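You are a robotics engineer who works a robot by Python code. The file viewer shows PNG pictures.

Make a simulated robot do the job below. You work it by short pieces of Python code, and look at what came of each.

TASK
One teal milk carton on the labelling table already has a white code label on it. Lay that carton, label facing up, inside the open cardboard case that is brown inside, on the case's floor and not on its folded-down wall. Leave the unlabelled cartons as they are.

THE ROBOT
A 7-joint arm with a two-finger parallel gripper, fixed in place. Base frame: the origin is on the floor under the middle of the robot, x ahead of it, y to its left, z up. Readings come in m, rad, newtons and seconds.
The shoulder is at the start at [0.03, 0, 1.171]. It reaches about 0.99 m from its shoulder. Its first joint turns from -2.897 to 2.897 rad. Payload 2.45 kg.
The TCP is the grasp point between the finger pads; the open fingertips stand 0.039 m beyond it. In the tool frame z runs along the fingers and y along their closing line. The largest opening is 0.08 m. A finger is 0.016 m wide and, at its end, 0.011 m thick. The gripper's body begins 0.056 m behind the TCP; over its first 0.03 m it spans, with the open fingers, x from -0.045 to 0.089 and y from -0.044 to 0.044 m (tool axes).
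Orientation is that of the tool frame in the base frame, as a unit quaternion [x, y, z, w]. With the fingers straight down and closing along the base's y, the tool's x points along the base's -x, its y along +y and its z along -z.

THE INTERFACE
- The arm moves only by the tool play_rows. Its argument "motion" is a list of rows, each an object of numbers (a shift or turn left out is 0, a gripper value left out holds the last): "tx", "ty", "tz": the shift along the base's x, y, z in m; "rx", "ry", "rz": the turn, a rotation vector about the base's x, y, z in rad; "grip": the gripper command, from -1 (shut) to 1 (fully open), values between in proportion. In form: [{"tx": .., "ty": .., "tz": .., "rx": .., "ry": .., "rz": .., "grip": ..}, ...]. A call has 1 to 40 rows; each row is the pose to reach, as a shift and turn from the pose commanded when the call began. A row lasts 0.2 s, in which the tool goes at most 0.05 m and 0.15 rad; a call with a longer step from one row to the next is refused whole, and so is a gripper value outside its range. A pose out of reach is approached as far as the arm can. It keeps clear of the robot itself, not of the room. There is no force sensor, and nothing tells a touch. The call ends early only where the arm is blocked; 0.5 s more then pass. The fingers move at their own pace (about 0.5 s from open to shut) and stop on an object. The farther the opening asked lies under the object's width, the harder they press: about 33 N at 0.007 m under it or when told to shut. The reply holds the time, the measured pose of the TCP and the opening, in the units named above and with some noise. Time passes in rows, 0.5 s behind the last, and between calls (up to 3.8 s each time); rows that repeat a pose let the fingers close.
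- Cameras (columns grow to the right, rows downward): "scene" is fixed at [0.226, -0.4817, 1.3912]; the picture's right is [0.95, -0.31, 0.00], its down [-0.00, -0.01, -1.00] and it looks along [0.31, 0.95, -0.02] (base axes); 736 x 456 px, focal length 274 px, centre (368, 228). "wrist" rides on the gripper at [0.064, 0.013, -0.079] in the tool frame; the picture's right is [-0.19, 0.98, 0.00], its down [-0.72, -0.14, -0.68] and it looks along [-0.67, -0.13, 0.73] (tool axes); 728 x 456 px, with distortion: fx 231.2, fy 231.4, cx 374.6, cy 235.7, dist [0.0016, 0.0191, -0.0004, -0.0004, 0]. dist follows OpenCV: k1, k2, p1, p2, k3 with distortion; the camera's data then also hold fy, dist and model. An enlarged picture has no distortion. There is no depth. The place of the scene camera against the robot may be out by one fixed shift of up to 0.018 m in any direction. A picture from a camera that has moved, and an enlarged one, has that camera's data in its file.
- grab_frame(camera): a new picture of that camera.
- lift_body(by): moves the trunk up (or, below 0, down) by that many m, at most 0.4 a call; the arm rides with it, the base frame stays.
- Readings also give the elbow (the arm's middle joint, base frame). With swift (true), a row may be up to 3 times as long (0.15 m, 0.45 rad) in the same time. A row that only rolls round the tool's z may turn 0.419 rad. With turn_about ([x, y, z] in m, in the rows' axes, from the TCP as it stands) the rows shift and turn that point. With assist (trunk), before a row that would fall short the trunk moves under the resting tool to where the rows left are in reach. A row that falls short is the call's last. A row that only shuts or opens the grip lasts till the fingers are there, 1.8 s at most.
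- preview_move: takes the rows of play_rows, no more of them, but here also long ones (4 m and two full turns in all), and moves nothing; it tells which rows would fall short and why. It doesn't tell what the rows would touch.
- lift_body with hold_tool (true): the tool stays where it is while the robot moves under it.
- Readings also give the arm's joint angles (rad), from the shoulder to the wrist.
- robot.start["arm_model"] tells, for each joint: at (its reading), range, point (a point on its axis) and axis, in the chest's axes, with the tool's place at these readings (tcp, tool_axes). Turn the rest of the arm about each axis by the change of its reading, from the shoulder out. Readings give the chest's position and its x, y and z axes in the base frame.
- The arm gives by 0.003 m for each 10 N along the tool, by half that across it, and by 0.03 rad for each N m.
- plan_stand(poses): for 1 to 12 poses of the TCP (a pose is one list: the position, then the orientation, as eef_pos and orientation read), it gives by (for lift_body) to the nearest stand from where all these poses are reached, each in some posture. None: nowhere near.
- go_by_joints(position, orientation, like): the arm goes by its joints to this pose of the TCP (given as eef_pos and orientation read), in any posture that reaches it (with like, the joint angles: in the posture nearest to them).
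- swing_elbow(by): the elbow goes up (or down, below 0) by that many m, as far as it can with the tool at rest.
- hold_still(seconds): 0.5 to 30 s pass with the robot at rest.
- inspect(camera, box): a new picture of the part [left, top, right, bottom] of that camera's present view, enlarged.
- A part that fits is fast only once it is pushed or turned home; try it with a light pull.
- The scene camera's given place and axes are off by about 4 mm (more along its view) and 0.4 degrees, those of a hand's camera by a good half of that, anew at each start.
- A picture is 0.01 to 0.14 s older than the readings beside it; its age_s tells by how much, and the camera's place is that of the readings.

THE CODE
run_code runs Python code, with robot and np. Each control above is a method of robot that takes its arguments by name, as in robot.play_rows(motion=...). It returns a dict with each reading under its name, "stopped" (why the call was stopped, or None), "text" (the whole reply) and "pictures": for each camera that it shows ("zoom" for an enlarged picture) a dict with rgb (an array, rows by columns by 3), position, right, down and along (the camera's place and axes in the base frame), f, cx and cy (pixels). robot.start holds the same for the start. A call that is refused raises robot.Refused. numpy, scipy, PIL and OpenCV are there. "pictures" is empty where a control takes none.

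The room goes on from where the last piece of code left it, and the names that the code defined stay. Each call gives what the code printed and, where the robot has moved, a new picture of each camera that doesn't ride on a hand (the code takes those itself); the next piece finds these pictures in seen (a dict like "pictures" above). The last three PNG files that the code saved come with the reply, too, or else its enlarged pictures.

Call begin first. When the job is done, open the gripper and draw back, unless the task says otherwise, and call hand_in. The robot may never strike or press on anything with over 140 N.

Request:
begin()

```text
The code runs in /workdir/runs/start0.
t: 0.0
eef_pos: [0.2547, 0.3783, 1.0796]
orientation: [0.0, 1.0, 0.001, 0.0]
grip_width: 0.08
joint angles: [-0.85, 0.33, 0.211, 2.114, -0.105, 0.709, 1.129]
elbow: [0.133, 0.1314, 1.5428]
trunk travel left (down, up): [-0.2, 0.34]
chest position: [0.0008, 0.0001, 1.1701]
chest axes: [[1.0, 0.0004, -0.0002], [-0.0004, 1.0, -0.0001], [0.0002, 0.0001, 1.0]]
at 0 s; pictures: scene
```

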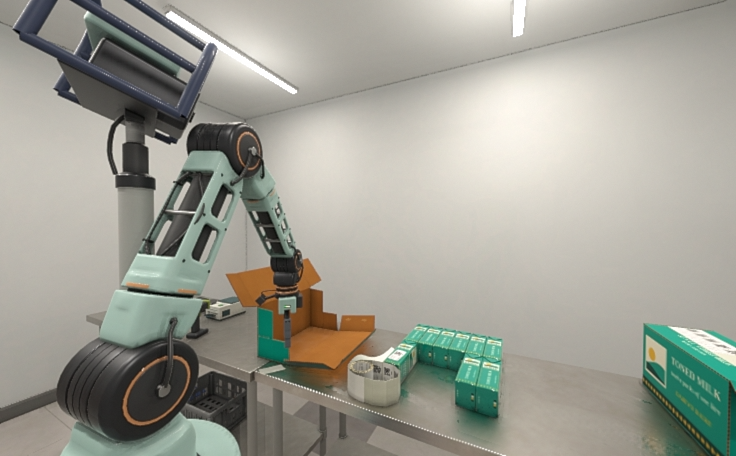

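```python
from PIL import Image
import json
print({k:v for k,v in robot.start.items() if k not in('pictures',)})
def save(p,name,s=1):
    im=Image.fromarray(np.asarray(p['rgb']).astype('uint8'))
    if s!=1: im=im.resize((int(im.width*s),int(im.height*s)),Image.LANCZOS)
    im.save(name)
r=robot.inspect(camera='scene',box=[330,300,530,430]); save(r['pictures']['zoom'],'a.png')
print({k:v for k,v in r['pictures']['zoom'].items() if k!='rgb'})
r=robot.inspect(camera='scene',box=[210,245,410,395]); save(r['pictures']['zoom'],'b.png')
r=robot.grab_frame(camera='wrist'); save(r['pictures']['wrist'],'c.png',1.5)
print({k:v for k,v in r['pictures']['wrist'].items() if k!='rgb'})
```

```text
{'stopped': None, 'text': 't: 0.0\neef_pos: [0.2547, 0.3783, 1.0796]\norientation: [0.0, 1.0, 0.001, 0.0]\ngrip_width: 0.08\njoint angles: [-0.85, 0.33, 0.211, 2.114, -0.105, 0.709, 1.129]\nelbow: [0.133, 0.1314, 1.5428]\ntrunk travel left (down, up): [-0.2, 0.34]\nchest position: [0.0008, 0.0001, 1.1701]\nchest axes: [[1.0, 0.0004, -0.0002], [-0.0004, 1.0, -0.0001], [0.0002, 0.0001, 1.0]]', 't': 0.0, 'eef_pos': [0.2547, 0.3783, 1.0796], 'orientation': [0.0, 1.0, 0.001, 0.0], 'grip_width': 0.08, 'joint angles': [-0.85, 0.33, 0.211, 2.114, -0.105, 0.709, 1.129], 'elbow': [0.133, 0.1314, 1.5428], 'trunk travel left (down, up)': [-0.2, 0.34], 'chest position': [0.0008, 0.0001, 1.1701], 'chest axes': [[1.0, 0.0004, -0.0002], [-0.0004, 1.0, -0.0001], [0.0002, 0.0001, 1.0]], 'arm_model': {'at': [-0.84945, 0.32934, 0.21153, 2.11272, -0.10437, 0.7086, 1.12888], 'range': [[-2.86234, 2.86234], [-1.46608, 2.05949], [-2.56563, 2.56563], [0.03491, 2.56563], [-2.86234, 2.86234], [-2.00713, 2.00713], [-3.00197, 3.00197]], 'point': [[0.0298, -0.0001, -0.1728], [0.0297, -0.0002, 0.0003], [0.0557, 0.0294, 0.1154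], [0.1342, 0.1312, 0.3716], [0.184, 0.227, 0.3063], [0.2549, 0.3769, 0.1131], [0.2549, 0.3769, 0.0431]], 'axis': [[0.0002, 0.0001, -1.0], [-0.7509, 0.6604, -0.0001], [0.2134, 0.2428, 0.9463], [-0.8654, 0.4965, 0.0678], [0.2783, 0.5887, -0.7589], [-0.9041, 0.4273, -0.0001], [0.0004, 0.0005, -1.0]], 'slides': [False, False, False, False, False, False, False], 'tcp': [0.255, 0.377, -0.0906], 'tool_axes': [[-1.0, -0.0004, -0.0004], [-0.0004, 1.0, 0.0005], [0.0004, 0.0005, -1.0]]}}
{'position': array([ 0.226 , -0.4817,  1.3912]), 'right': array([ 0.9507, -0.31  ,  0.    ]), 'down': array([-0.0049, -0.015 , -0.9999]), 'along': array([ 0.3099,  0.9506, -0.0158]), 'f': 959.7, 'cx': 150.5, 'cy': -252.6, 'age_s': 0.097}
{'position': array([0.192 , 0.3896, 1.1574]), 'right': array([ 1.903e-01,  9.817e-01, -1.000e-04]), 'down': array([ 0.7185, -0.1392,  0.6815]), 'along': array([ 0.669 , -0.1297, -0.7318]), 'f': 231.2, 'cx': 374.6, 'cy': 235.7, 'fy': 231.4, 'dist': array([ 0.0016,  0.0191, -0.0004, -0.0004,  0.    ]), 'model': 'radial', 'age_s': 0.102}
at 0 s; pictures: a.png, b.png, c.png
```

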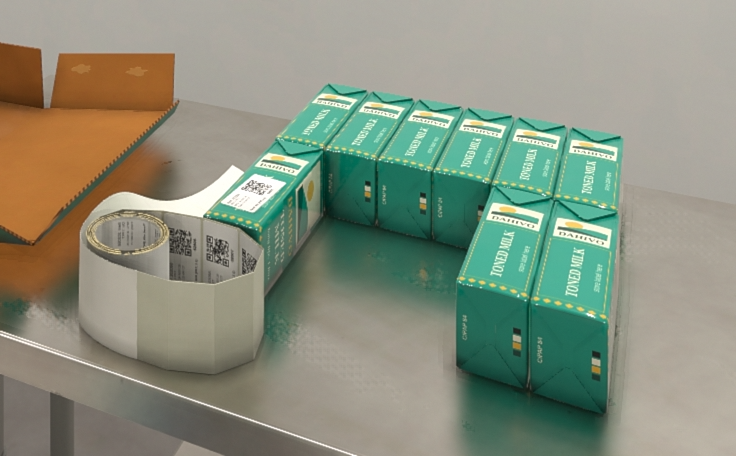

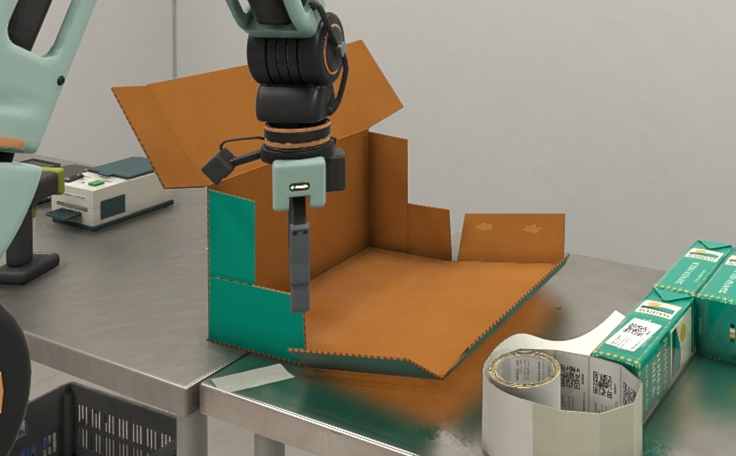

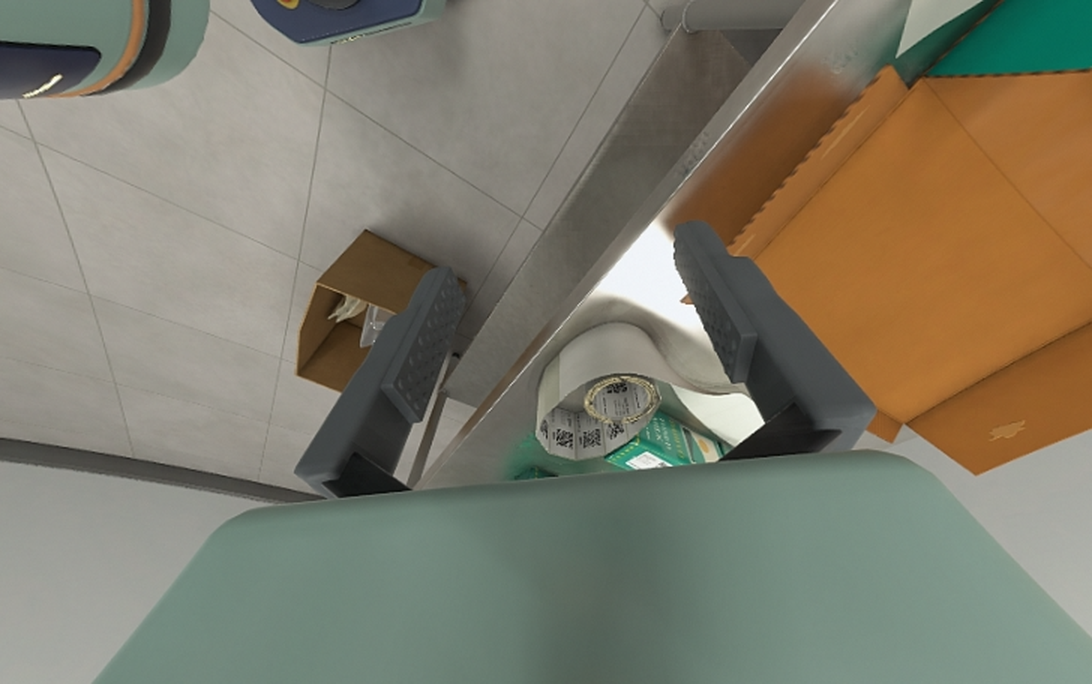

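```python
import cv2
from scipy.spatial.transform import Rotation as Rot
S={'last':r}
def ray(p,u,v):
    if 'dist' in p and p.get('dist') is not None:
        K=np.array([[p['f'],0,p['cx']],[0,p.get('fy',p['f']),p['cy']],[0,0,1]])
        x,y=cv2.undistortPoints(np.array([[[u,v]]],float),K,np.array(p['dist'],float))[0,0]
    else:
        x,y=(u-p['cx'])/p['f'],(v-p['cy'])/p.get('fy',p['f'])
    d=np.array(p['along'])+x*np.array(p['right'])+y*np.array(p['down'])
    return np.array(p['position']),d/np.linalg.norm(d)
def onz(p,u,v,z):
    o,d=ray(p,u,v); return o+d*(z-o[2])/d[2]
def tri(obs):
    A=np.zeros((3,3));b=np.zeros(3);R=[]
    for p,u,v in obs:
        o,d=ray(p,u,v);M=np.eye(3)-np.outer(d,d);A+=M;b+=M@o;R.append((o,M))
    X=np.linalg.solve(A,b)
    return X,[float(np.linalg.norm(M@(X-o))) for o,M in R]
def proj(p,X):
    d=np.array(X)-np.array(p['position'])
    c=np.array([d@p['right'],d@p['down'],d@p['along']])
    if 'dist' in p and p.get('dist') is not None:
        K=np.array([[p['f'],0,p['cx']],[0,p.get('fy',p['f']),p['cy']],[0,0,1]])
        return cv2.projectPoints(c.reshape(1,1,3),np.zeros(3),np.zeros(3),K,np.array(p['dist'],float))[0].ravel()
    return np.array([p['cx']+p['f']*c[0]/c[2],p['cy']+p['f']*c[1]/c[2]])
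cmd={'p':np.array([0.2547,0.3783,1.0796]),'R':Rot.from_quat([0,1,0,0])}
def rows_to(p,R,step=0.035,astep=0.1,grip=None,extra=1):
    dp=np.array(p)-cmd['p']; rv=(R*cmd['R'].inv()).as_rotvec()
    n=max(1,int(np.ceil(max(np.linalg.norm(dp)/step,np.linalg.norm(rv)/astep))))
    rows=[]
    for i in list(range(1,n+1))+[n]*extra:
        a=i/n
        row=dict(tx=dp[0]*a,ty=dp[1]*a,tz=dp[2]*a,rx=rv[0]*a,ry=rv[1]*a,rz=rv[2]*a)
        row={k:float(v) for k,v in row.items()}
        if grip is not None: row['grip']=grip
        rows.append(row)
    return rows
def show(r):
    print(r['stopped'],'t',r['t'],'pos',r['eef_pos'],'q',r['orientation'],'w',r['grip_width'],'j',r['joint angles'],'elbow',r['elbow'],'chest',r['chest position'])
def move(p,R=None,**k):
    if R is None: R=cmd['R']
    rows=rows_to(p,R,**k)
    assert len(rows)<=40,len(rows)
    r=robot.play_rows(motion=rows); S['last']=r
    show(r)
    err=np.linalg.norm(np.array(r['eef_pos'])-p)
    if r['stopped'] or err>0.008:
        print('!!',r['text'])
    cmd['p']=np.array(p,float);cmd['R']=R
    return r
def prev(p,R=None,**k):
    if R is None: R=cmd['R']
    print(robot.preview_move(motion=rows_to(p,R,**k))['text'])
def ori(yaw,tilt=0):
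    # yaw (deg): direction in which the wrist camera looks (= -tool x); tilt>0: fingers point toward that direction
    return Rot.from_euler('z',yaw,degrees=True)*Rot.from_euler('y',-tilt,degrees=True)*Rot.from_quat([0,1,0,0])
P={}
def wrist(name,s=1.5):
    p=robot.grab_frame(camera='wrist')['pictures']['wrist'];P[name]=p;save(p,name+'.png',s);return p
def zoom(cam,box,name):
    p=robot.inspect(camera=cam,box=box)['pictures']['zoom'];P[name]=p;save(p,name+'.png');return p
P['w0']=r['pictures']['wrist']
print(ori(0,-20).as_matrix())
prev([0.45,0.40,1.17],ori(0,-20))
```

```text
[[-0.93969262  0.         -0.34202014]
 [ 0.          1.          0.        ]
 [ 0.34202014  0.         -0.93969262]]
every row is in reach
at 0 s; pictures: scene
```

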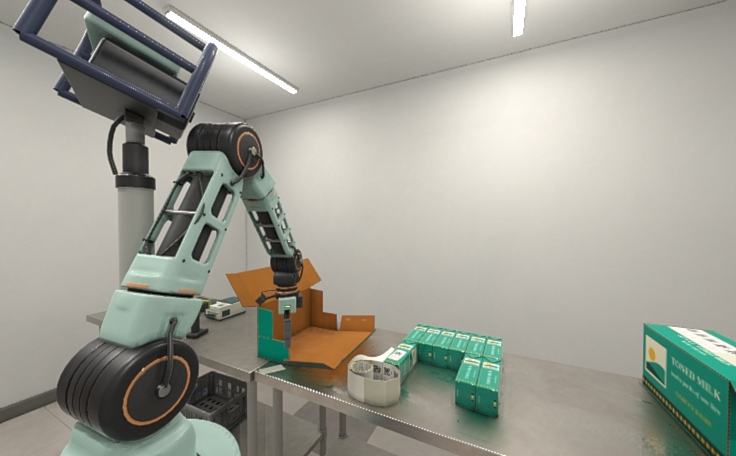

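```python
P['s0']=seen['scene']
move([0.50,0.38,1.15],ori(0,-20),extra=2)
wrist('w1',2)
```

```text
None t 2.4 pos [0.5023, 0.3791, 1.15] q [-0.002, 0.985, 0.0, -0.174] w 0.08 j [-0.49, 0.738, 0.209, 1.23, 0.075, 1.463, 0.644] elbow [0.2935, 0.1494, 1.4435] chest [0.0011, 0.0001, 1.1701]
at 2 s; pictures: scene, w1.png
```

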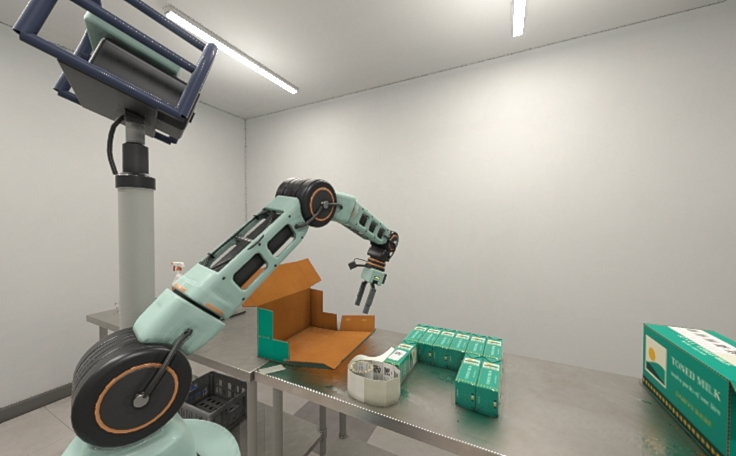

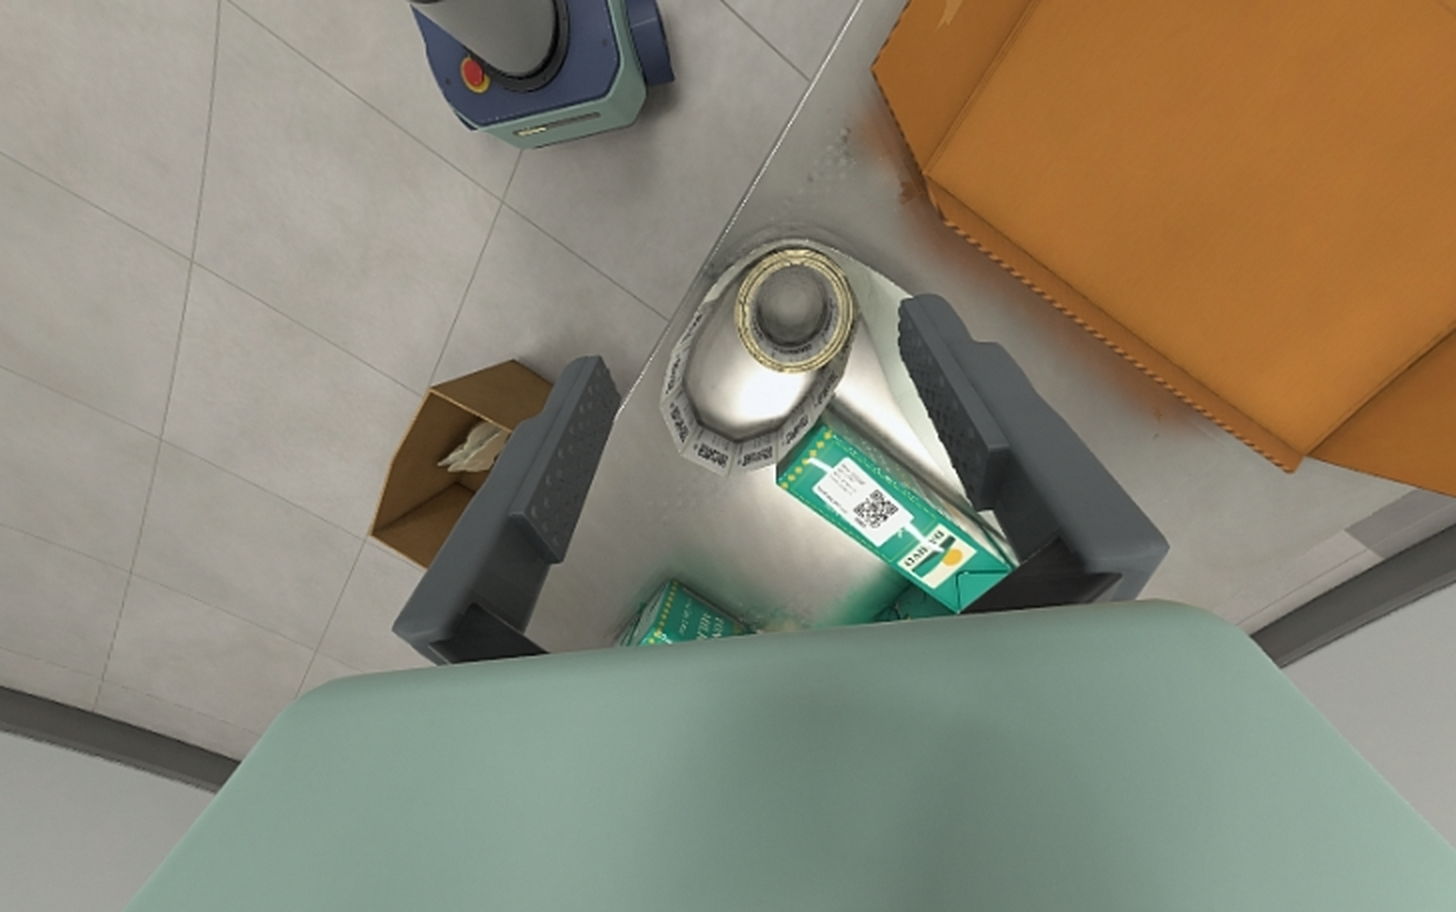

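```python
zoom('wrist',[310,100,550,330],'z1')
move([0.66,0.42,1.13],ori(0,-20),extra=2)
wrist('w2',2)
```

```text
None t 4.0 pos [0.6133, 0.4074, 1.1359] q [0.0, 0.985, 0.0, -0.175] w 0.08 j [-0.534, 1.269, 0.213, 0.222, 0.0, 1.944, 0.63] elbow [0.3671, 0.2124, 1.2558] chest [0.0005, 0.0002, 1.1723]
!! t: 4.0
eef_pos: [0.6133, 0.4074, 1.1359]
orientation: [0.0, 0.985, 0.0, -0.175]
grip_width: 0.08
joint angles: [-0.534, 1.269, 0.213, 0.222, 0.0, 1.944, 0.63]
elbow: [0.3671, 0.2124, 1.2558]
out of reach, approached as far as the arm can: row 4 (row 4: the arm is stretched; short by 0.016 m and 0.0 rad)
joints allow a turn about the tool's z of: [2.443, -3.665]
trunk travel left (down, up): [-0.2, 0.34]
chest position: [0.0005, 0.0002, 1.1723]
chest axes: [[1.0, -0.0001, -0.0007], [0.0001, 1.0, -0.0003], [0.0007, 0.0003, 1.0]]
at 4 s; pictures: scene, z1.png, w2.png
```

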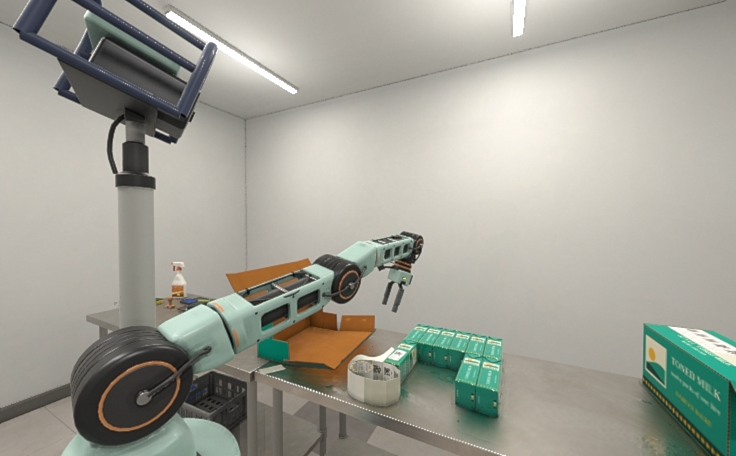

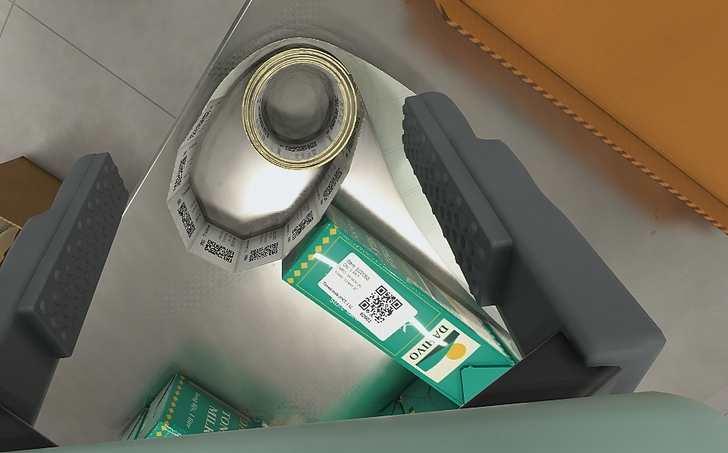

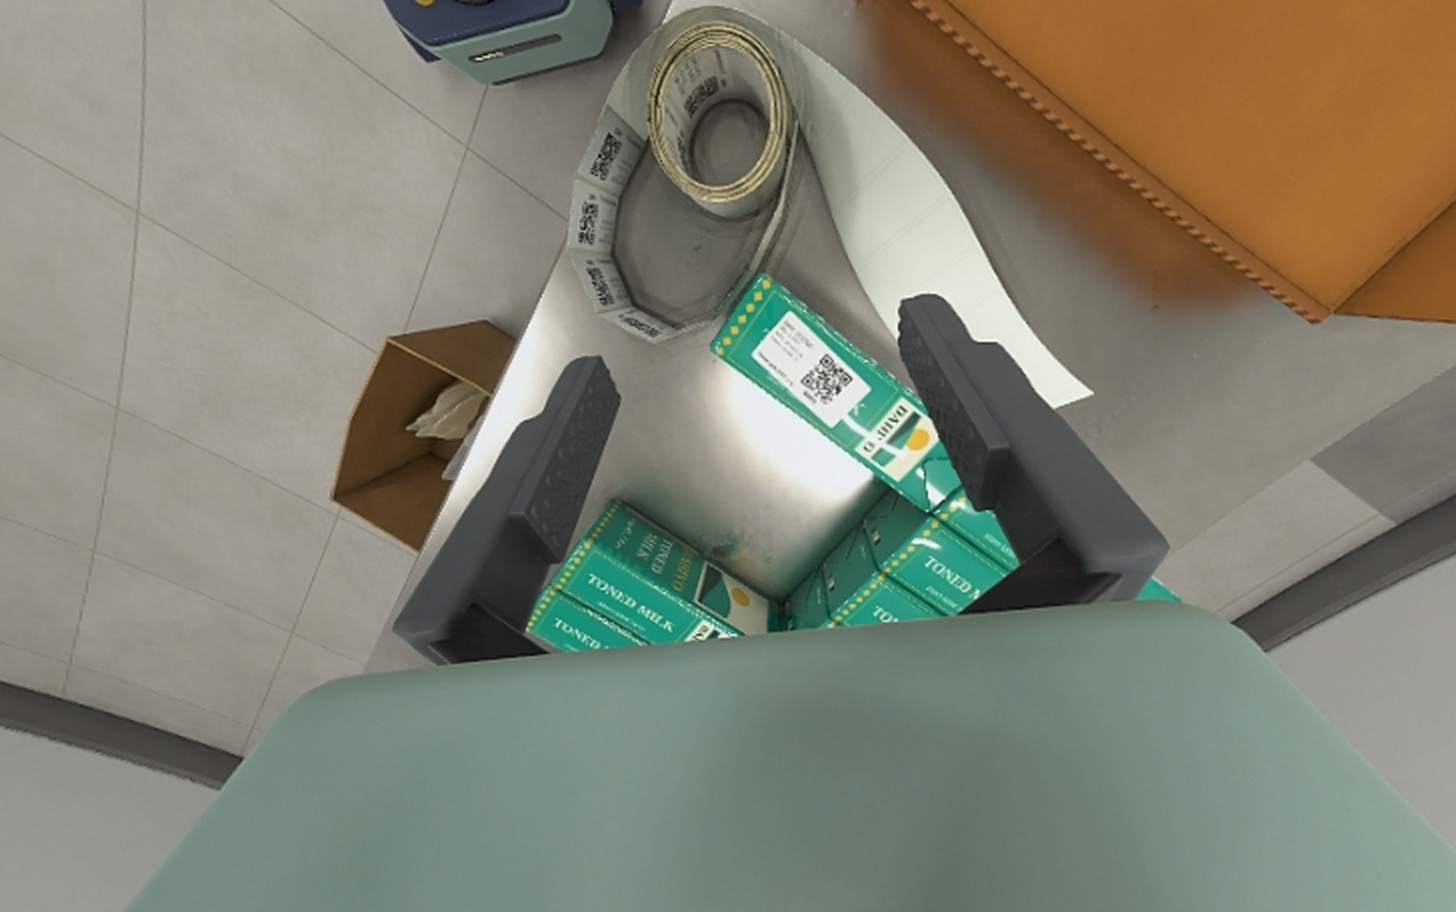

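```python
zoom('wrist',[330,110,530,280],'z2')
def T2(*obs):
    X,e=tri([(P[n],(u+.5)/s-.5,(v+.5)/s-.5) for n,u,v,s in obs]);print(X.round(4),np.round(e,4));return X
A=T2(('w1',776,482,2),('w2',710,348,2))
B=T2(('w1',823,418,2),('w2',763,273,2))
C=T2(('w1',957,614,2),('w2',928,513,2))
Q=T2(('w1',876,509,2),('w2',827,378,2))
print(np.linalg.norm(A-B),np.linalg.norm(A-C),np.degrees(np.arctan2(*(C-A)[[1,0]])))
T2(('w1',1305,456,2),('w2',1333,313,2))
T2(('w1',1294,471,2),('w2',1316,323,2))
T2(('w1',668,581,2),('w2',614,498,2))
r=robot.play_rows(motion=[dict(tx=-0.03,ty=-0.01),dict(tx=-0.06,ty=-0.02),dict(tx=-0.06,ty=-0.02)]);show(r)
```

```text
[0.6174 0.3634 0.9109] [0.0005 0.0005]
[0.5778 0.4065 0.8895] [0.0011 0.0011]
[0.7664 0.5008 0.9103] [0.0003 0.0003]
[0.6499 0.4381 0.9161] [0.0004 0.0004]
0.0623035938144891 0.2025998396740634 42.681492160471564
[0.6779 0.7757 0.8644] [0.0005 0.0005]
[0.676  0.7463 0.8886] [0.0013 0.0013]
[0.7507 0.2236 0.8331] [0.0015 0.0015]
None t 5.5 pos [0.5525, 0.3862, 1.1347] q [-0.001, 0.985, -0.001, -0.175] w 0.08 j [-0.469, 0.892, 0.232, 0.991, 0.028, 1.555, 0.639] elbow [0.3329, 0.1608, 1.3962] chest [-0.0, -0.0001, 1.1723]
at 6 s; pictures: scene, z2.png
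```

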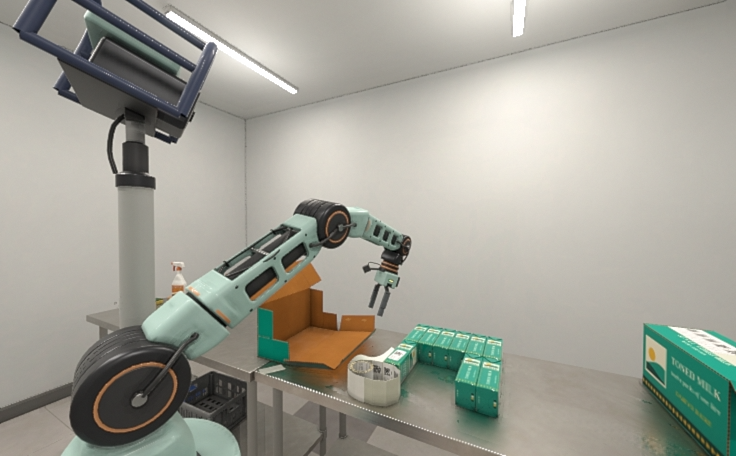

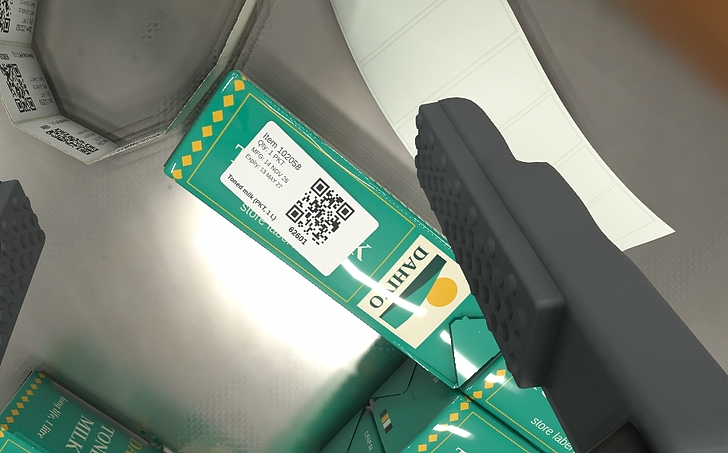

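```python
cmd['p']=np.array([0.5533,0.3874,1.1359]);cmd['R']=ori(0,-20)
zoom('scene',[220,250,400,390],'zs1')
move([0.48,0.52,1.17],ori(43,0),extra=2)
wrist('w3',2)
```

```text
None t 7.8 pos [0.4784, 0.519, 1.1725] q [-0.366, 0.931, -0.001, 0.002] w 0.08 j [-0.702, 0.798, 0.318, 1.051, -0.236, 1.323, 0.236] elbow [0.2639, 0.2145, 1.4291] chest [0.0001, 0.0, 1.1723]
at 8 s; pictures: scene, zs1.png, w3.png
```

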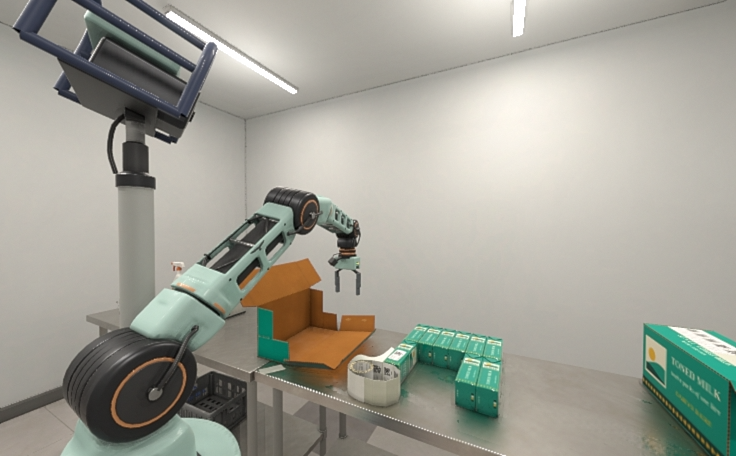

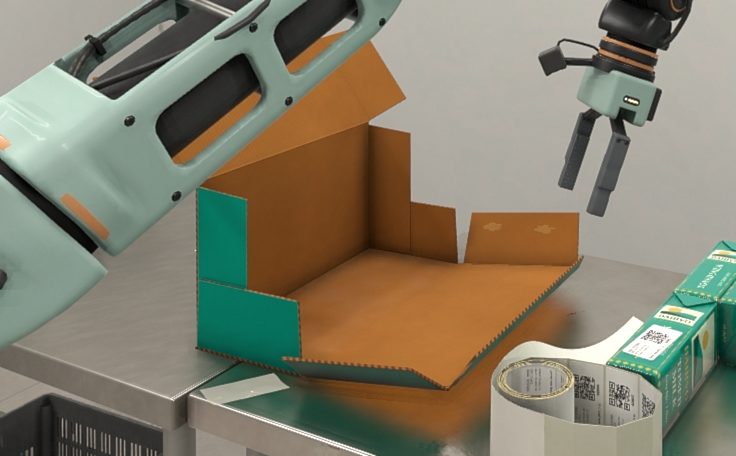

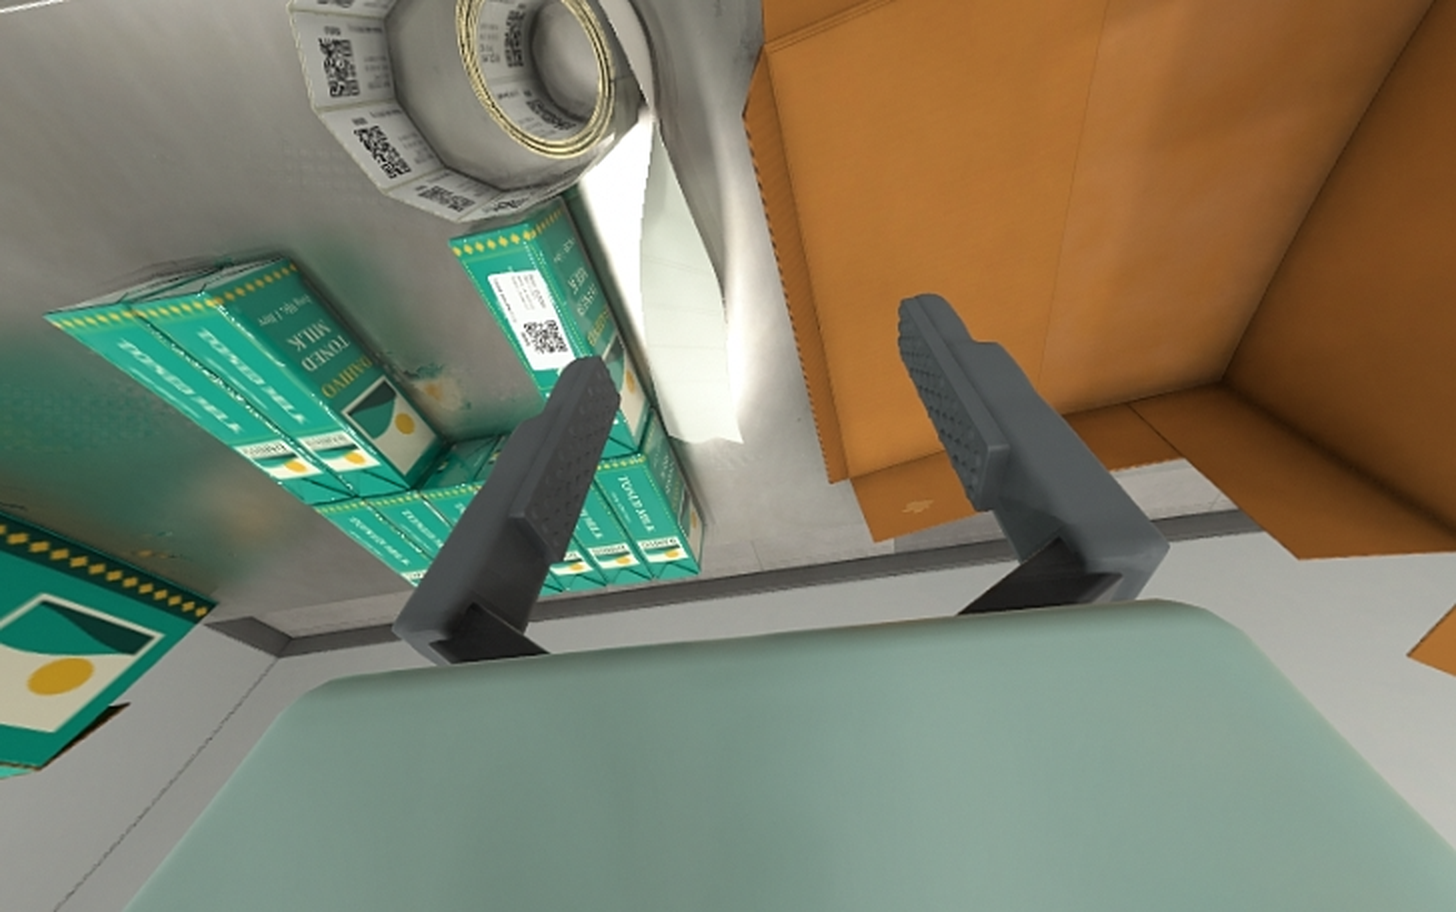

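```python
T2(('w3',1224,381,2),('zs1',369,249,1))
T2(('w3',1297,558,2),('zs1',410,133,1))
T2(('w3',1408,655,2),('zs1',406,98,1))
T2(('w3',875,541,2),('zs1',579,212,1))
print('carton')
A=T2(('w1',776,482,2),('w2',710,348,2),('w3',449,240,2))
B=T2(('w2',763,273,2),('w3',530,222,2))
Q=T2(('w1',876,509,2),('w2',827,378,2),('w3',544,338,2))
move([0.30,0.50,1.19],ori(55,-10),extra=2)
wrist('w4',2)
```

```text
[0.3892 1.0513 0.8214] [0.0001 0.0001]
[0.4542 1.0057 1.0246] [0.0018 0.0018]
[0.4668 1.1469 1.0555] [0.0001 0.0001]
[0.6856 0.8103 0.9328] [0.0031 0.0031]
carton
[0.6186 0.3635 0.9068] [0.0005 0.0014 0.0012]
[0.5786 0.4069 0.9036] [0.001 0.001]
[0.6506 0.4387 0.9153] [0.0003 0.001  0.0011]
None t 9.6 pos [0.3009, 0.4987, 1.1919] q [-0.46, 0.884, -0.041, -0.075] w 0.08 j [-0.799, 0.564, 0.408, 1.435, -0.185, 1.358, 0.262] elbow [0.1903, 0.1897, 1.4966] chest [0.0006, 0.0, 1.1723]
at 10 s; pictures: scene, w4.png
```

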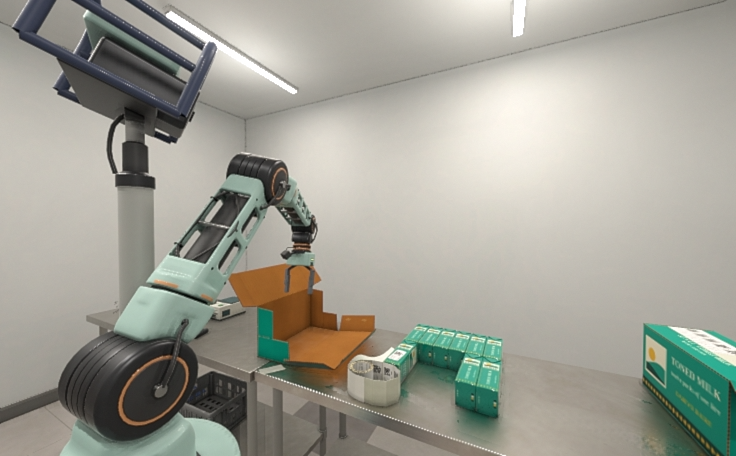

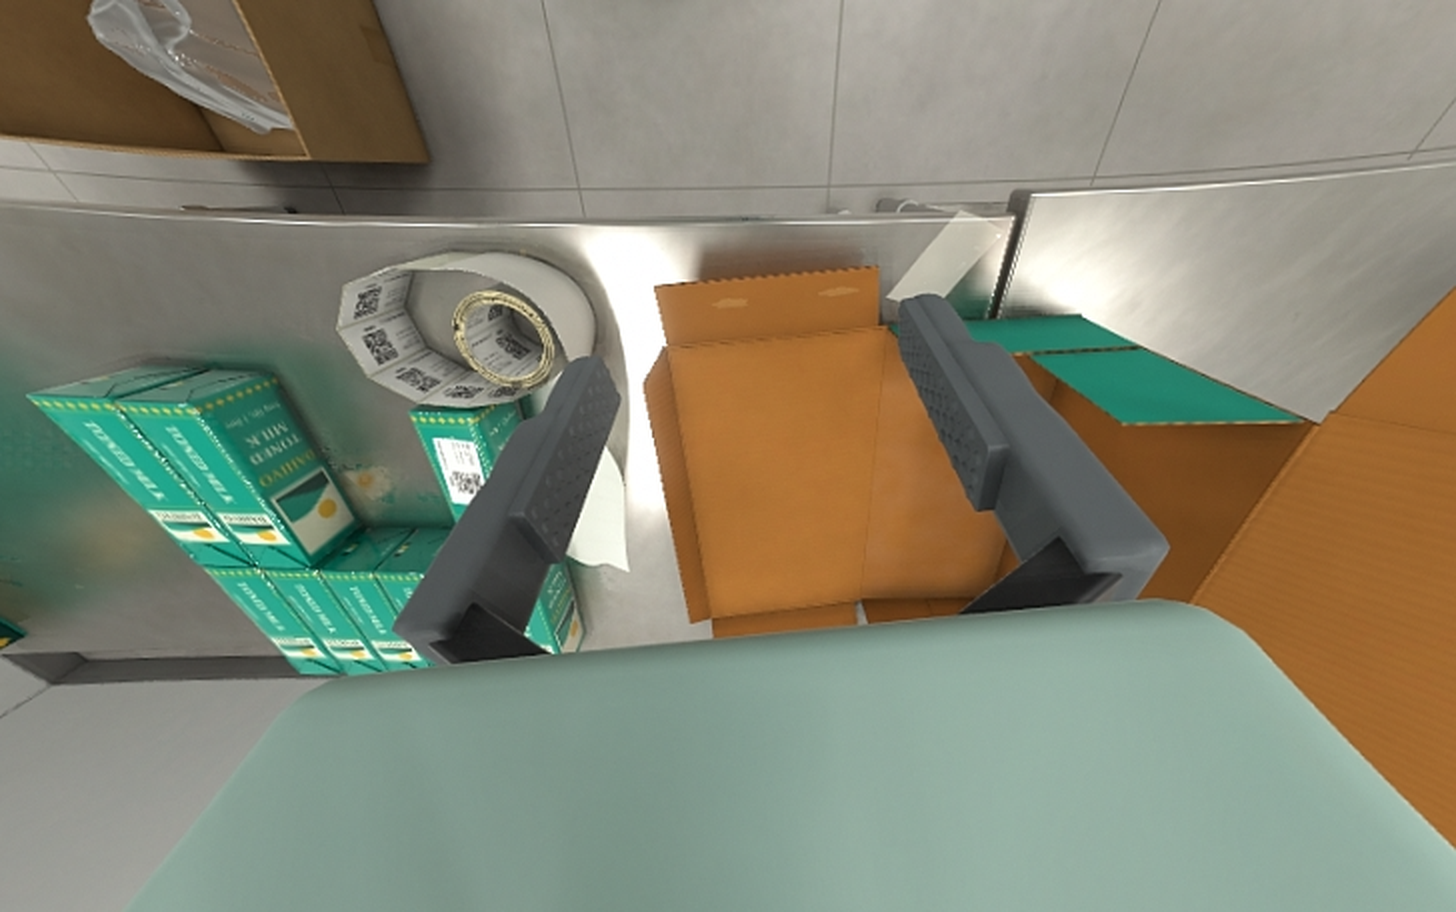

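```python
print('top near corner');c1=T2(('w4',1315,422,2),('zs1',198,187,1))
print('upper flap end');c2=T2(('w4',1123,424,2),('zs1',247,199,1))
print('near bottom');c3=T2(('w4',1081,315,2),('zs1',197,348,1))
print('crease near');c4=T2(('w4',884,327,2),('w0',925,80,1.5))
print('fold wall near corner');T2(('w4',668,347,2),('w3',764,52,2),('w1',928,176,2))
print('fold wall far corner');T2(('w4',712,617,2),('w3',849,478,2),('w1',1305,456,2),('w2',1333,313,2))
print('near flap tip');T2(('w4',878,267,2),('zs1',283,358,1),('w0',893,66,1.5))
print('near flap tip2');T2(('w4',655,287,2),('w1',873,68,2))
for z in (0.82,0.825):
  for n,u,v,s in [('w4',884,327,2),('w4',861,599,2),('w3',1110,0,2),('w3',1040,390,2),('w3',1440,0,2),('w3',1224,381,2),('w4',1081,315,2),('w0',925,80,1.5),('w0',1092,300,1.5)]:
    print(z,n,u,v,onz(P[n],(u+.5)/s-.5,(v+.5)/s-.5,z).round(3))
print('strip end');T2(('w4',629,571,2),('w3',743,443,2),('w2',1093,396,2))
T2(('w4',566,555,2),('w3',668,437,2),('w2',1055,409,2))
zoom('wrist',[400,110,680,330],'z4')
```

```text
top near corner
[0.1391 0.7688 1.0338] [0. 0.]
upper flap end
[0.2039 0.705  1.0305] [0.003 0.003]
near bottom
[0.1393 0.759  0.8255] [0.0021 0.0021]
crease near
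[0.274  0.6321 0.8407] [0.0009 0.0009]
fold wall near corner
[0.4251 0.4983 0.8625] [0.0012 0.0004 0.0015]
fold wall far corner
[0.6783 0.7775 0.8624] [0.0017 0.0019 0.0008 0.0004]
near flap tip
[0.2466 0.5743 0.8865] [0.0021 0.0052 0.0037]
near flap tip2
[0.3749 0.4572 0.9139] [0.0004 0.0004]
0.82 w4 884 327 [0.275 0.639 0.82 ]
0.82 w4 861 599 [0.534 0.929 0.82 ]
0.82 w3 1110 0 [0.294 0.676 0.82 ]
0.82 w3 1040 390 [0.494 0.901 0.82 ]
0.82 w3 1440 0 [0.208 0.848 0.82 ]
0.82 w3 1224 381 [0.389 1.053 0.82 ]
0.82 w4 1081 315 [0.14  0.762 0.82 ]
0.82 w0 925 80 [0.279 0.649 0.82 ]
0.82 w0 1092 300 [0.532 0.91  0.82 ]
0.825 w4 884 327 [0.275 0.637 0.825]
0.825 w4 861 599 [0.531 0.924 0.825]
0.825 w3 1110 0 [0.296 0.674 0.825]
0.825 w3 1040 390 [0.493 0.896 0.825]
0.825 w3 1440 0 [0.211 0.844 0.825]
0.825 w3 1224 381 [0.389 1.047 0.825]
0.825 w4 1081 315 [0.141 0.759 0.825]
0.825 w0 925 80 [0.277 0.645 0.825]
0.825 w0 1092 300 [0.527 0.902 0.825]
strip end
[0.7219 0.6591 0.8291] [0.0018 0.0026 0.0008]
[0.6929 0.5706 0.9064] [0.0146 0.0069 0.0166]
at 10 s; pictures: z4.png
```

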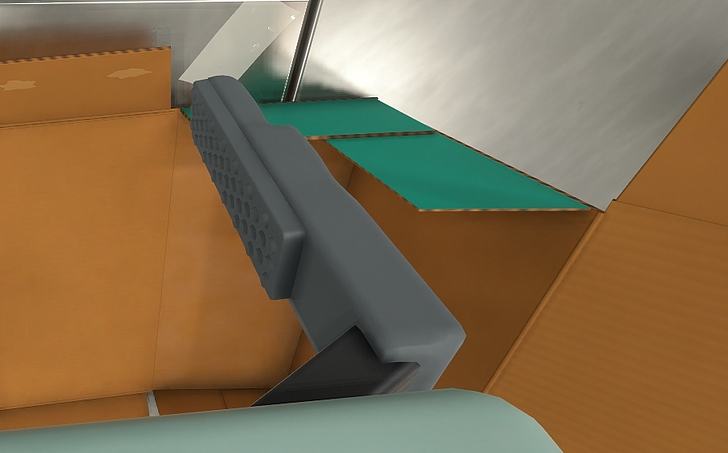

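```python
O=np.array([0.275,0.638,0]);th=np.radians(48.4);U=np.array([np.cos(th),np.sin(th),0]);V=np.array([-np.sin(th),np.cos(th),0])
def case(u,v,z): return O+u*U+v*V+np.array([0,0,z])
for tilt in (15,20,25,30):
  for u,v in ((0.13,0.065),(0.15,0.075)):
    poses=[list(map(float,[0.669,0.450,0.90]))+list(map(float,ori(43,tilt).as_quat())),
           list(map(float,case(u,v,0.90)))+list(map(float,ori(48.4,tilt).as_quat())),
           list(map(float,case(u,v,1.0)))+list(map(float,ori(48.4,tilt).as_quat()))]
    print(tilt,u,v,robot.plan_stand(poses=poses)['text'])
print('loop top')
T2(('w1',680,456,2),('w2',597,313,2),('w3',385,196,2),('w4',368,378,2))
T2(('w1',726,474,2),('w2',654,343,2),('w3',455,222,2))
T2(('w1',659,401,2),('w2',567,246,2),('w3',314,111,2),('w4',336,327,2))
```

```text
15 0.13 0.065 by: None
15 0.15 0.075 by: None
20 0.13 0.065 by: None
20 0.15 0.075 by: None
25 0.13 0.065 by: None
25 0.15 0.075 by: None
30 0.13 0.065 by: 0.0
30 0.15 0.075 by: None
loop top
[0.5828 0.323  0.9441] [0.0226 0.0159 0.0229 0.015 ]
[0.6154 0.3315 0.8814] [0.0112 0.0147 0.0255]
[0.5448 0.3118 0.959 ] [0.0188 0.0053 0.0193 0.0036]
at 10 s; pictures: scene
```

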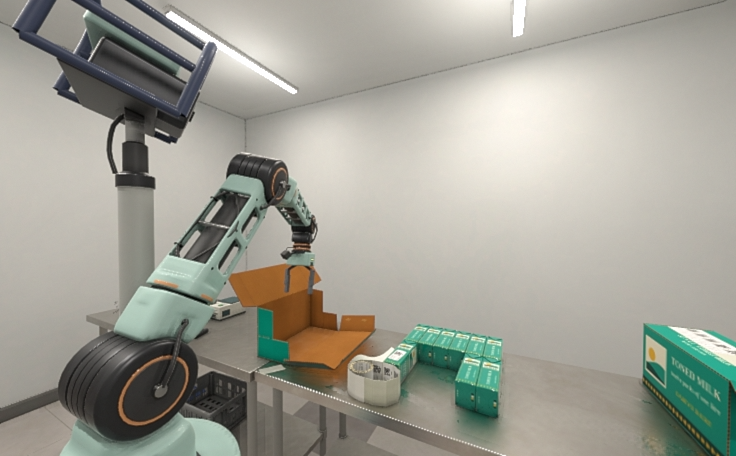

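```python
def pv(wps):
    rows=[]
    for p,R in wps:
        dp=np.array(p)-cmd['p']; rv=(R*cmd['R'].inv()).as_rotvec()
        rows.append({k:float(x) for k,x in zip(('tx','ty','tz','rx','ry','rz'),list(dp)+list(rv))})
    return robot.preview_move(motion=rows)['text']
sh=np.array([0.03,0,1.172])
for tilt in (20,25,30,35):
  for u,v in ((0.13,0.06),(0.15,0.07)):
    R=ori(48.4,tilt);w=case(u,v,0.9)-R.apply([0,0,0.2037])
    print(tilt,u,v,'wrist',w.round(3),round(np.linalg.norm(w-sh),3),round(np.linalg.norm((w-sh)[:2]),3),pv([(case(u,v,1.05),R),(case(u,v,0.9),R)]))
print()
for tilt in (30,35,40):
    Rf=lambda y:ori(y,tilt)*Rot.from_euler('z',180,degrees=True)
    for nm,ps in (('pick',[list(map(float,[0.669,0.450,0.90]))+list(map(float,Rf(43).as_quat()))]),('place',[list(map(float,case(0.15,0.07,0.90)))+list(map(float,Rf(48.4).as_quat()))])):
        print(tilt,nm,robot.plan_stand(poses=ps)['text'])
```

```text
20 0.13 0.06 wrist [0.27  0.723 1.091] 0.766 0.762 every row is in reach
20 0.15 0.07 wrist [0.276 0.745 1.091] 0.788 0.784 would fall short: row 1 (row 1: the arm is stretched; short by 0.004 m and 0.0 rad; the last pose is in reach with the trunk moved by -0.05 m; with assist the robot looks for a place from which the rows are in reach)
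25 0.13 0.06 wrist [0.259 0.711 1.085] 0.752 0.747 every row is in reach
25 0.15 0.07 wrist [0.265 0.732 1.085] 0.774 0.769 every row is in reach
30 0.13 0.06 wrist [0.249 0.699 1.076] 0.739 0.732 every row is in reach
30 0.15 0.07 wrist [0.255 0.72  1.076] 0.761 0.755 every row is in reach
35 0.13 0.06 wrist [0.239 0.688 1.067] 0.726 0.719 every row is in reach
35 0.15 0.07 wrist [0.245 0.709 1.067] 0.748 0.741 every row is in reach

30 pick by: -0.1
30 place by: None
35 pick by: -0.1
35 place by: -0.1
40 pick by: -0.1
40 place by: -0.1
at 10 s; pictures: scene
```

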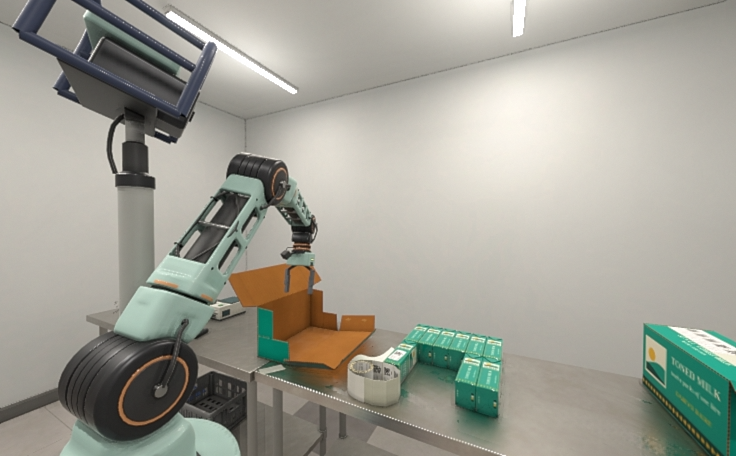

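```python
move([0.55,0.42,1.13],ori(43,15),extra=0)
move([0.645,0.428,1.04],ori(43,24),extra=2)
wrist('w5',2)
zoom('scene',[330,270,460,410],'zs2')
```

```text
None t 11.7 pos [0.5509, 0.4191, 1.128] q [-0.364, 0.922, 0.048, 0.123] w 0.08 j [-0.48, 0.644, 0.291, 1.466, -0.222, 0.798, 0.073] elbow [0.2687, 0.1373, 1.4747] chest [0.0003, 0.0001, 1.1723]
None t 13.1 pos [0.6452, 0.4261, 1.0388] q [-0.359, 0.91, 0.074, 0.192] w 0.08 j [-0.429, 0.887, 0.274, 1.299, -0.251, 0.576, -0.009] elbow [0.333, 0.1513, 1.4016] chest [0.0001, -0.0001, 1.1723]
at 13 s; pictures: scene, w5.png, zs2.png
```

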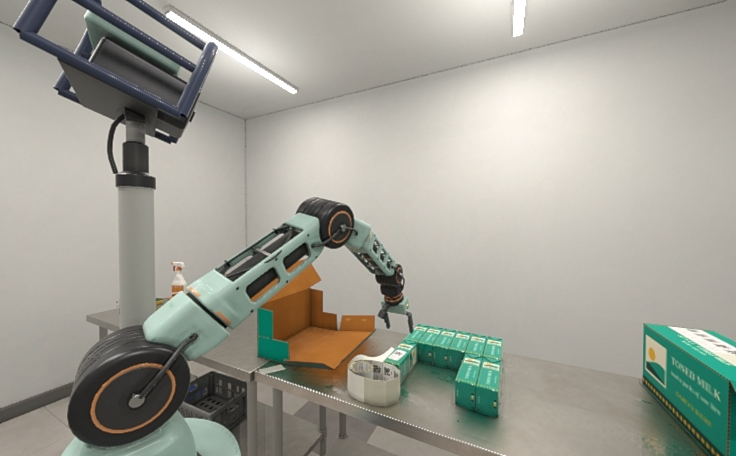

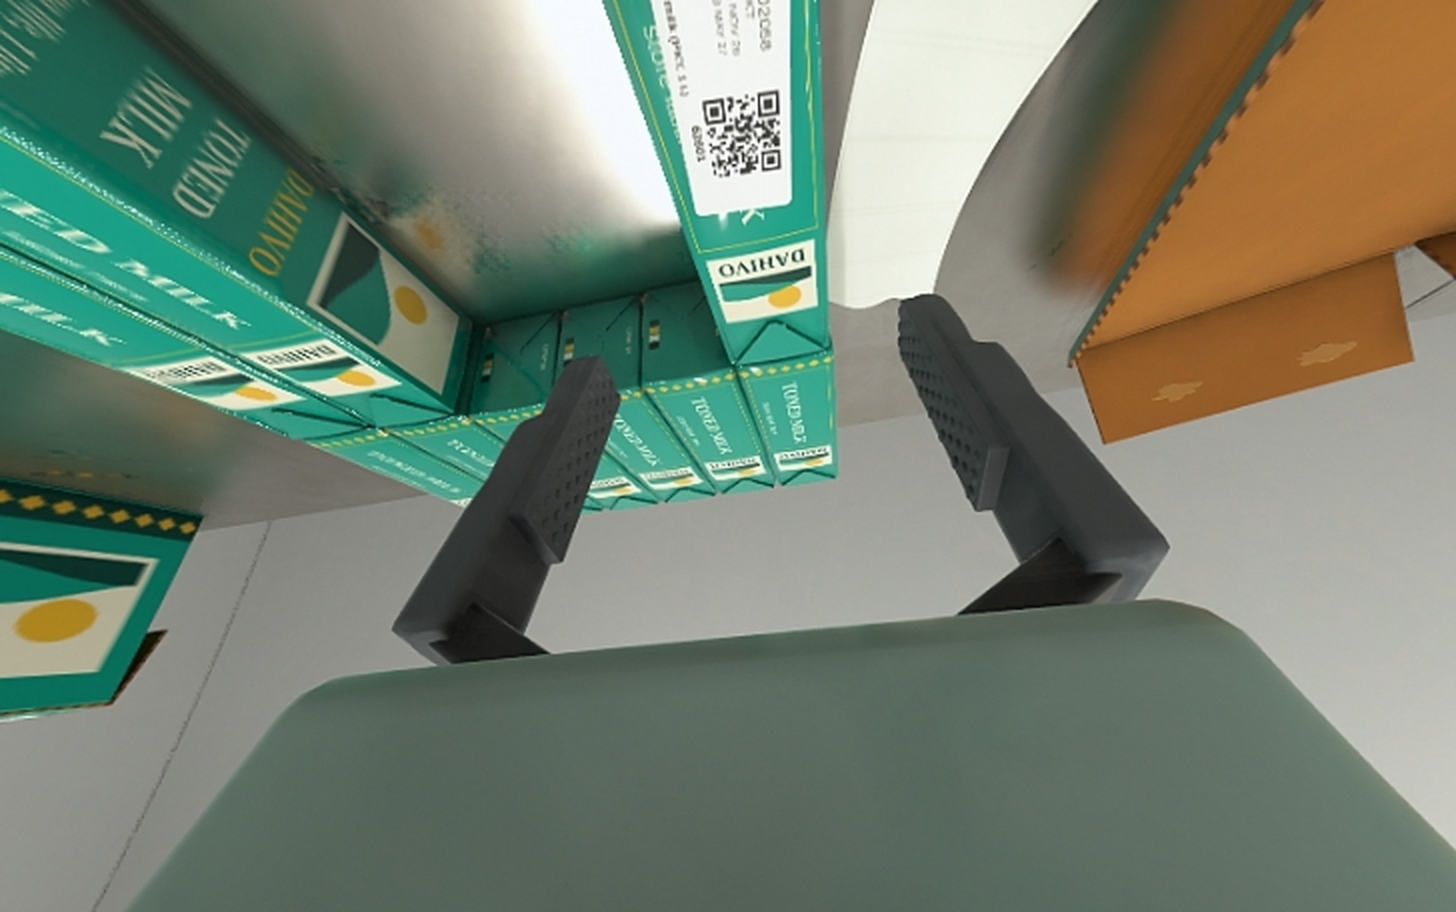

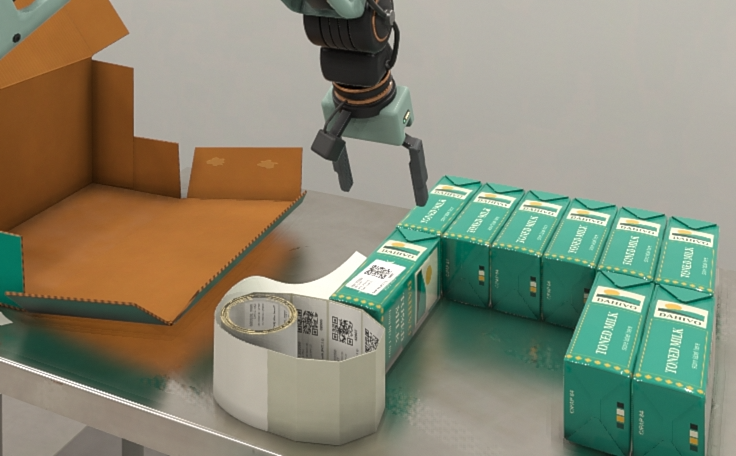

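```python
print('roll');T2(('w1',795,311,2),('w2',718,114,2),('w4',503,338,2),('zs2',259,313,1))
print('QR');T2(('w1',876,509,2),('w2',827,378,2),('w3',544,338,2),('w5',742,136,2))
print('C');T2(('w1',957,614,2),('w2',928,513,2),('w5',733,365,2))
print('A');T2(('w1',776,482,2),('w2',710,348,2),('w3',449,240,2),('zs2',378,309,1))
print('B');T2(('w2',763,273,2),('w3',530,222,2),('zs2',330,296,1))
d=np.array([np.cos(np.radians(43)),np.sin(np.radians(43)),0]);n=np.array([-d[1],d[0],0]);c0=np.array([0.6725,0.4538,0])
for z in (0.905,0.91):
  for nm,u,v,s in [('w5',603,0,2),('w5',733,364,2),('w5',822,0,2),('w5',829,350,2),('w2',710,348,2),('w2',763,273,2),('w2',928,513,2),('w3',449,240,2),('w3',530,222,2),('w1',776,482,2),('w1',957,614,2),('w1',1015,567,2)]:
    X=onz(P[nm],(u+.5)/s-.5,(v+.5)/s-.5,z);print(z,nm,u,v,round((X-c0)@d,4),round((X-c0)@n,4))
print('strip')
for u,v in ((870,10),(845,130),(832,200)):
    X=onz(P['w5'],u/2,v/2,0.822);print(round((X-c0)@d,4),round((X-c0)@n,4))
```

```text
roll
[0.4923 0.3952 0.9119] [0.0016 0.0012 0.003  0.0035]
QR
[0.6514 0.4385 0.9133] [0.0004 0.001  0.0014 0.0008]
C
[0.7634 0.5002 0.9138] [0.0008 0.0008 0.0012]
A
[0.6151 0.3649 0.9112] [0.0021 0.0031 0.0016 0.0053]
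B
[0.5759 0.4081 0.9089] [0.003  0.001  0.0031]
0.905 w5 603 0 -0.0644 -0.0297
0.905 w5 733 364 0.1086 -0.0286
0.905 w5 822 0 -0.0518 0.0321
0.905 w5 829 350 0.1111 0.0316
0.905 w2 710 348 -0.1023 -0.0302
0.905 w2 763 273 -0.1015 0.0294
0.905 w2 928 513 0.104 -0.0306
0.905 w3 449 240 -0.0999 -0.0295
0.905 w3 530 222 -0.1001 0.0308
0.905 w1 776 482 -0.1001 -0.0302
0.905 w1 957 614 0.1051 -0.0318
0.905 w1 1015 567 0.1052 0.0326
0.91 w5 603 0 -0.0661 -0.0286
0.91 w5 733 364 0.102 -0.0275
0.91 w5 822 0 -0.054 0.0315
0.91 w5 829 350 0.1044 0.031
0.91 w2 710 348 -0.1022 -0.0292
0.91 w2 763 273 -0.1014 0.0295
0.91 w2 928 513 0.101 -0.0295
0.91 w3 449 240 -0.1008 -0.0263
0.91 w3 530 222 -0.101 0.0332
0.91 w1 776 482 -0.1015 -0.0284
0.91 w1 957 614 0.1008 -0.03
0.91 w1 1015 567 0.1008 0.0335
strip
-0.0087 0.0631
0.0372 0.0534
0.0758 0.0462
at 13 s; pictures: none, as the robot has not moved
```

```python
Rg=ori(43,24)
G=c0-0.005*d+0.001*n+np.array([0,0,0.900])
move(G+np.array([0,0,0.062])-0.01*d,Rg,step=0.02,extra=3)
wrist('w6',2)
zoom('scene',[340,300,440,400],'zs3')
for nm,u,v in ():pass
for a in (-0.05,0,0.05,0.1):
    print(a,[ (proj(P['w6'],c0+a*d+(0.001+b)*n+np.array([0,0,0.909]))*2).round() for b in (-0.03,0.03)])
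```

```text
None t 15.0 pos [0.6615, 0.4434, 0.962] q [-0.36, 0.91, 0.075, 0.193] w 0.08 j [-0.464, 1.049, 0.244, 1.192, -0.267, 0.517, -0.003] elbow [0.3584, 0.176, 1.3407] chest [0.0004, -0.0001, 1.1723]
-0.05 [array([562., 175.]), array([858., 103.])]
0 [array([652., 335.]), array([851., 298.])]
0.05 [array([697., 416.]), array([847., 392.])]
0.1 [array([725., 465.]), array([845., 447.])]
at 15 s; pictures: scene, w6.png, zs3.png
```

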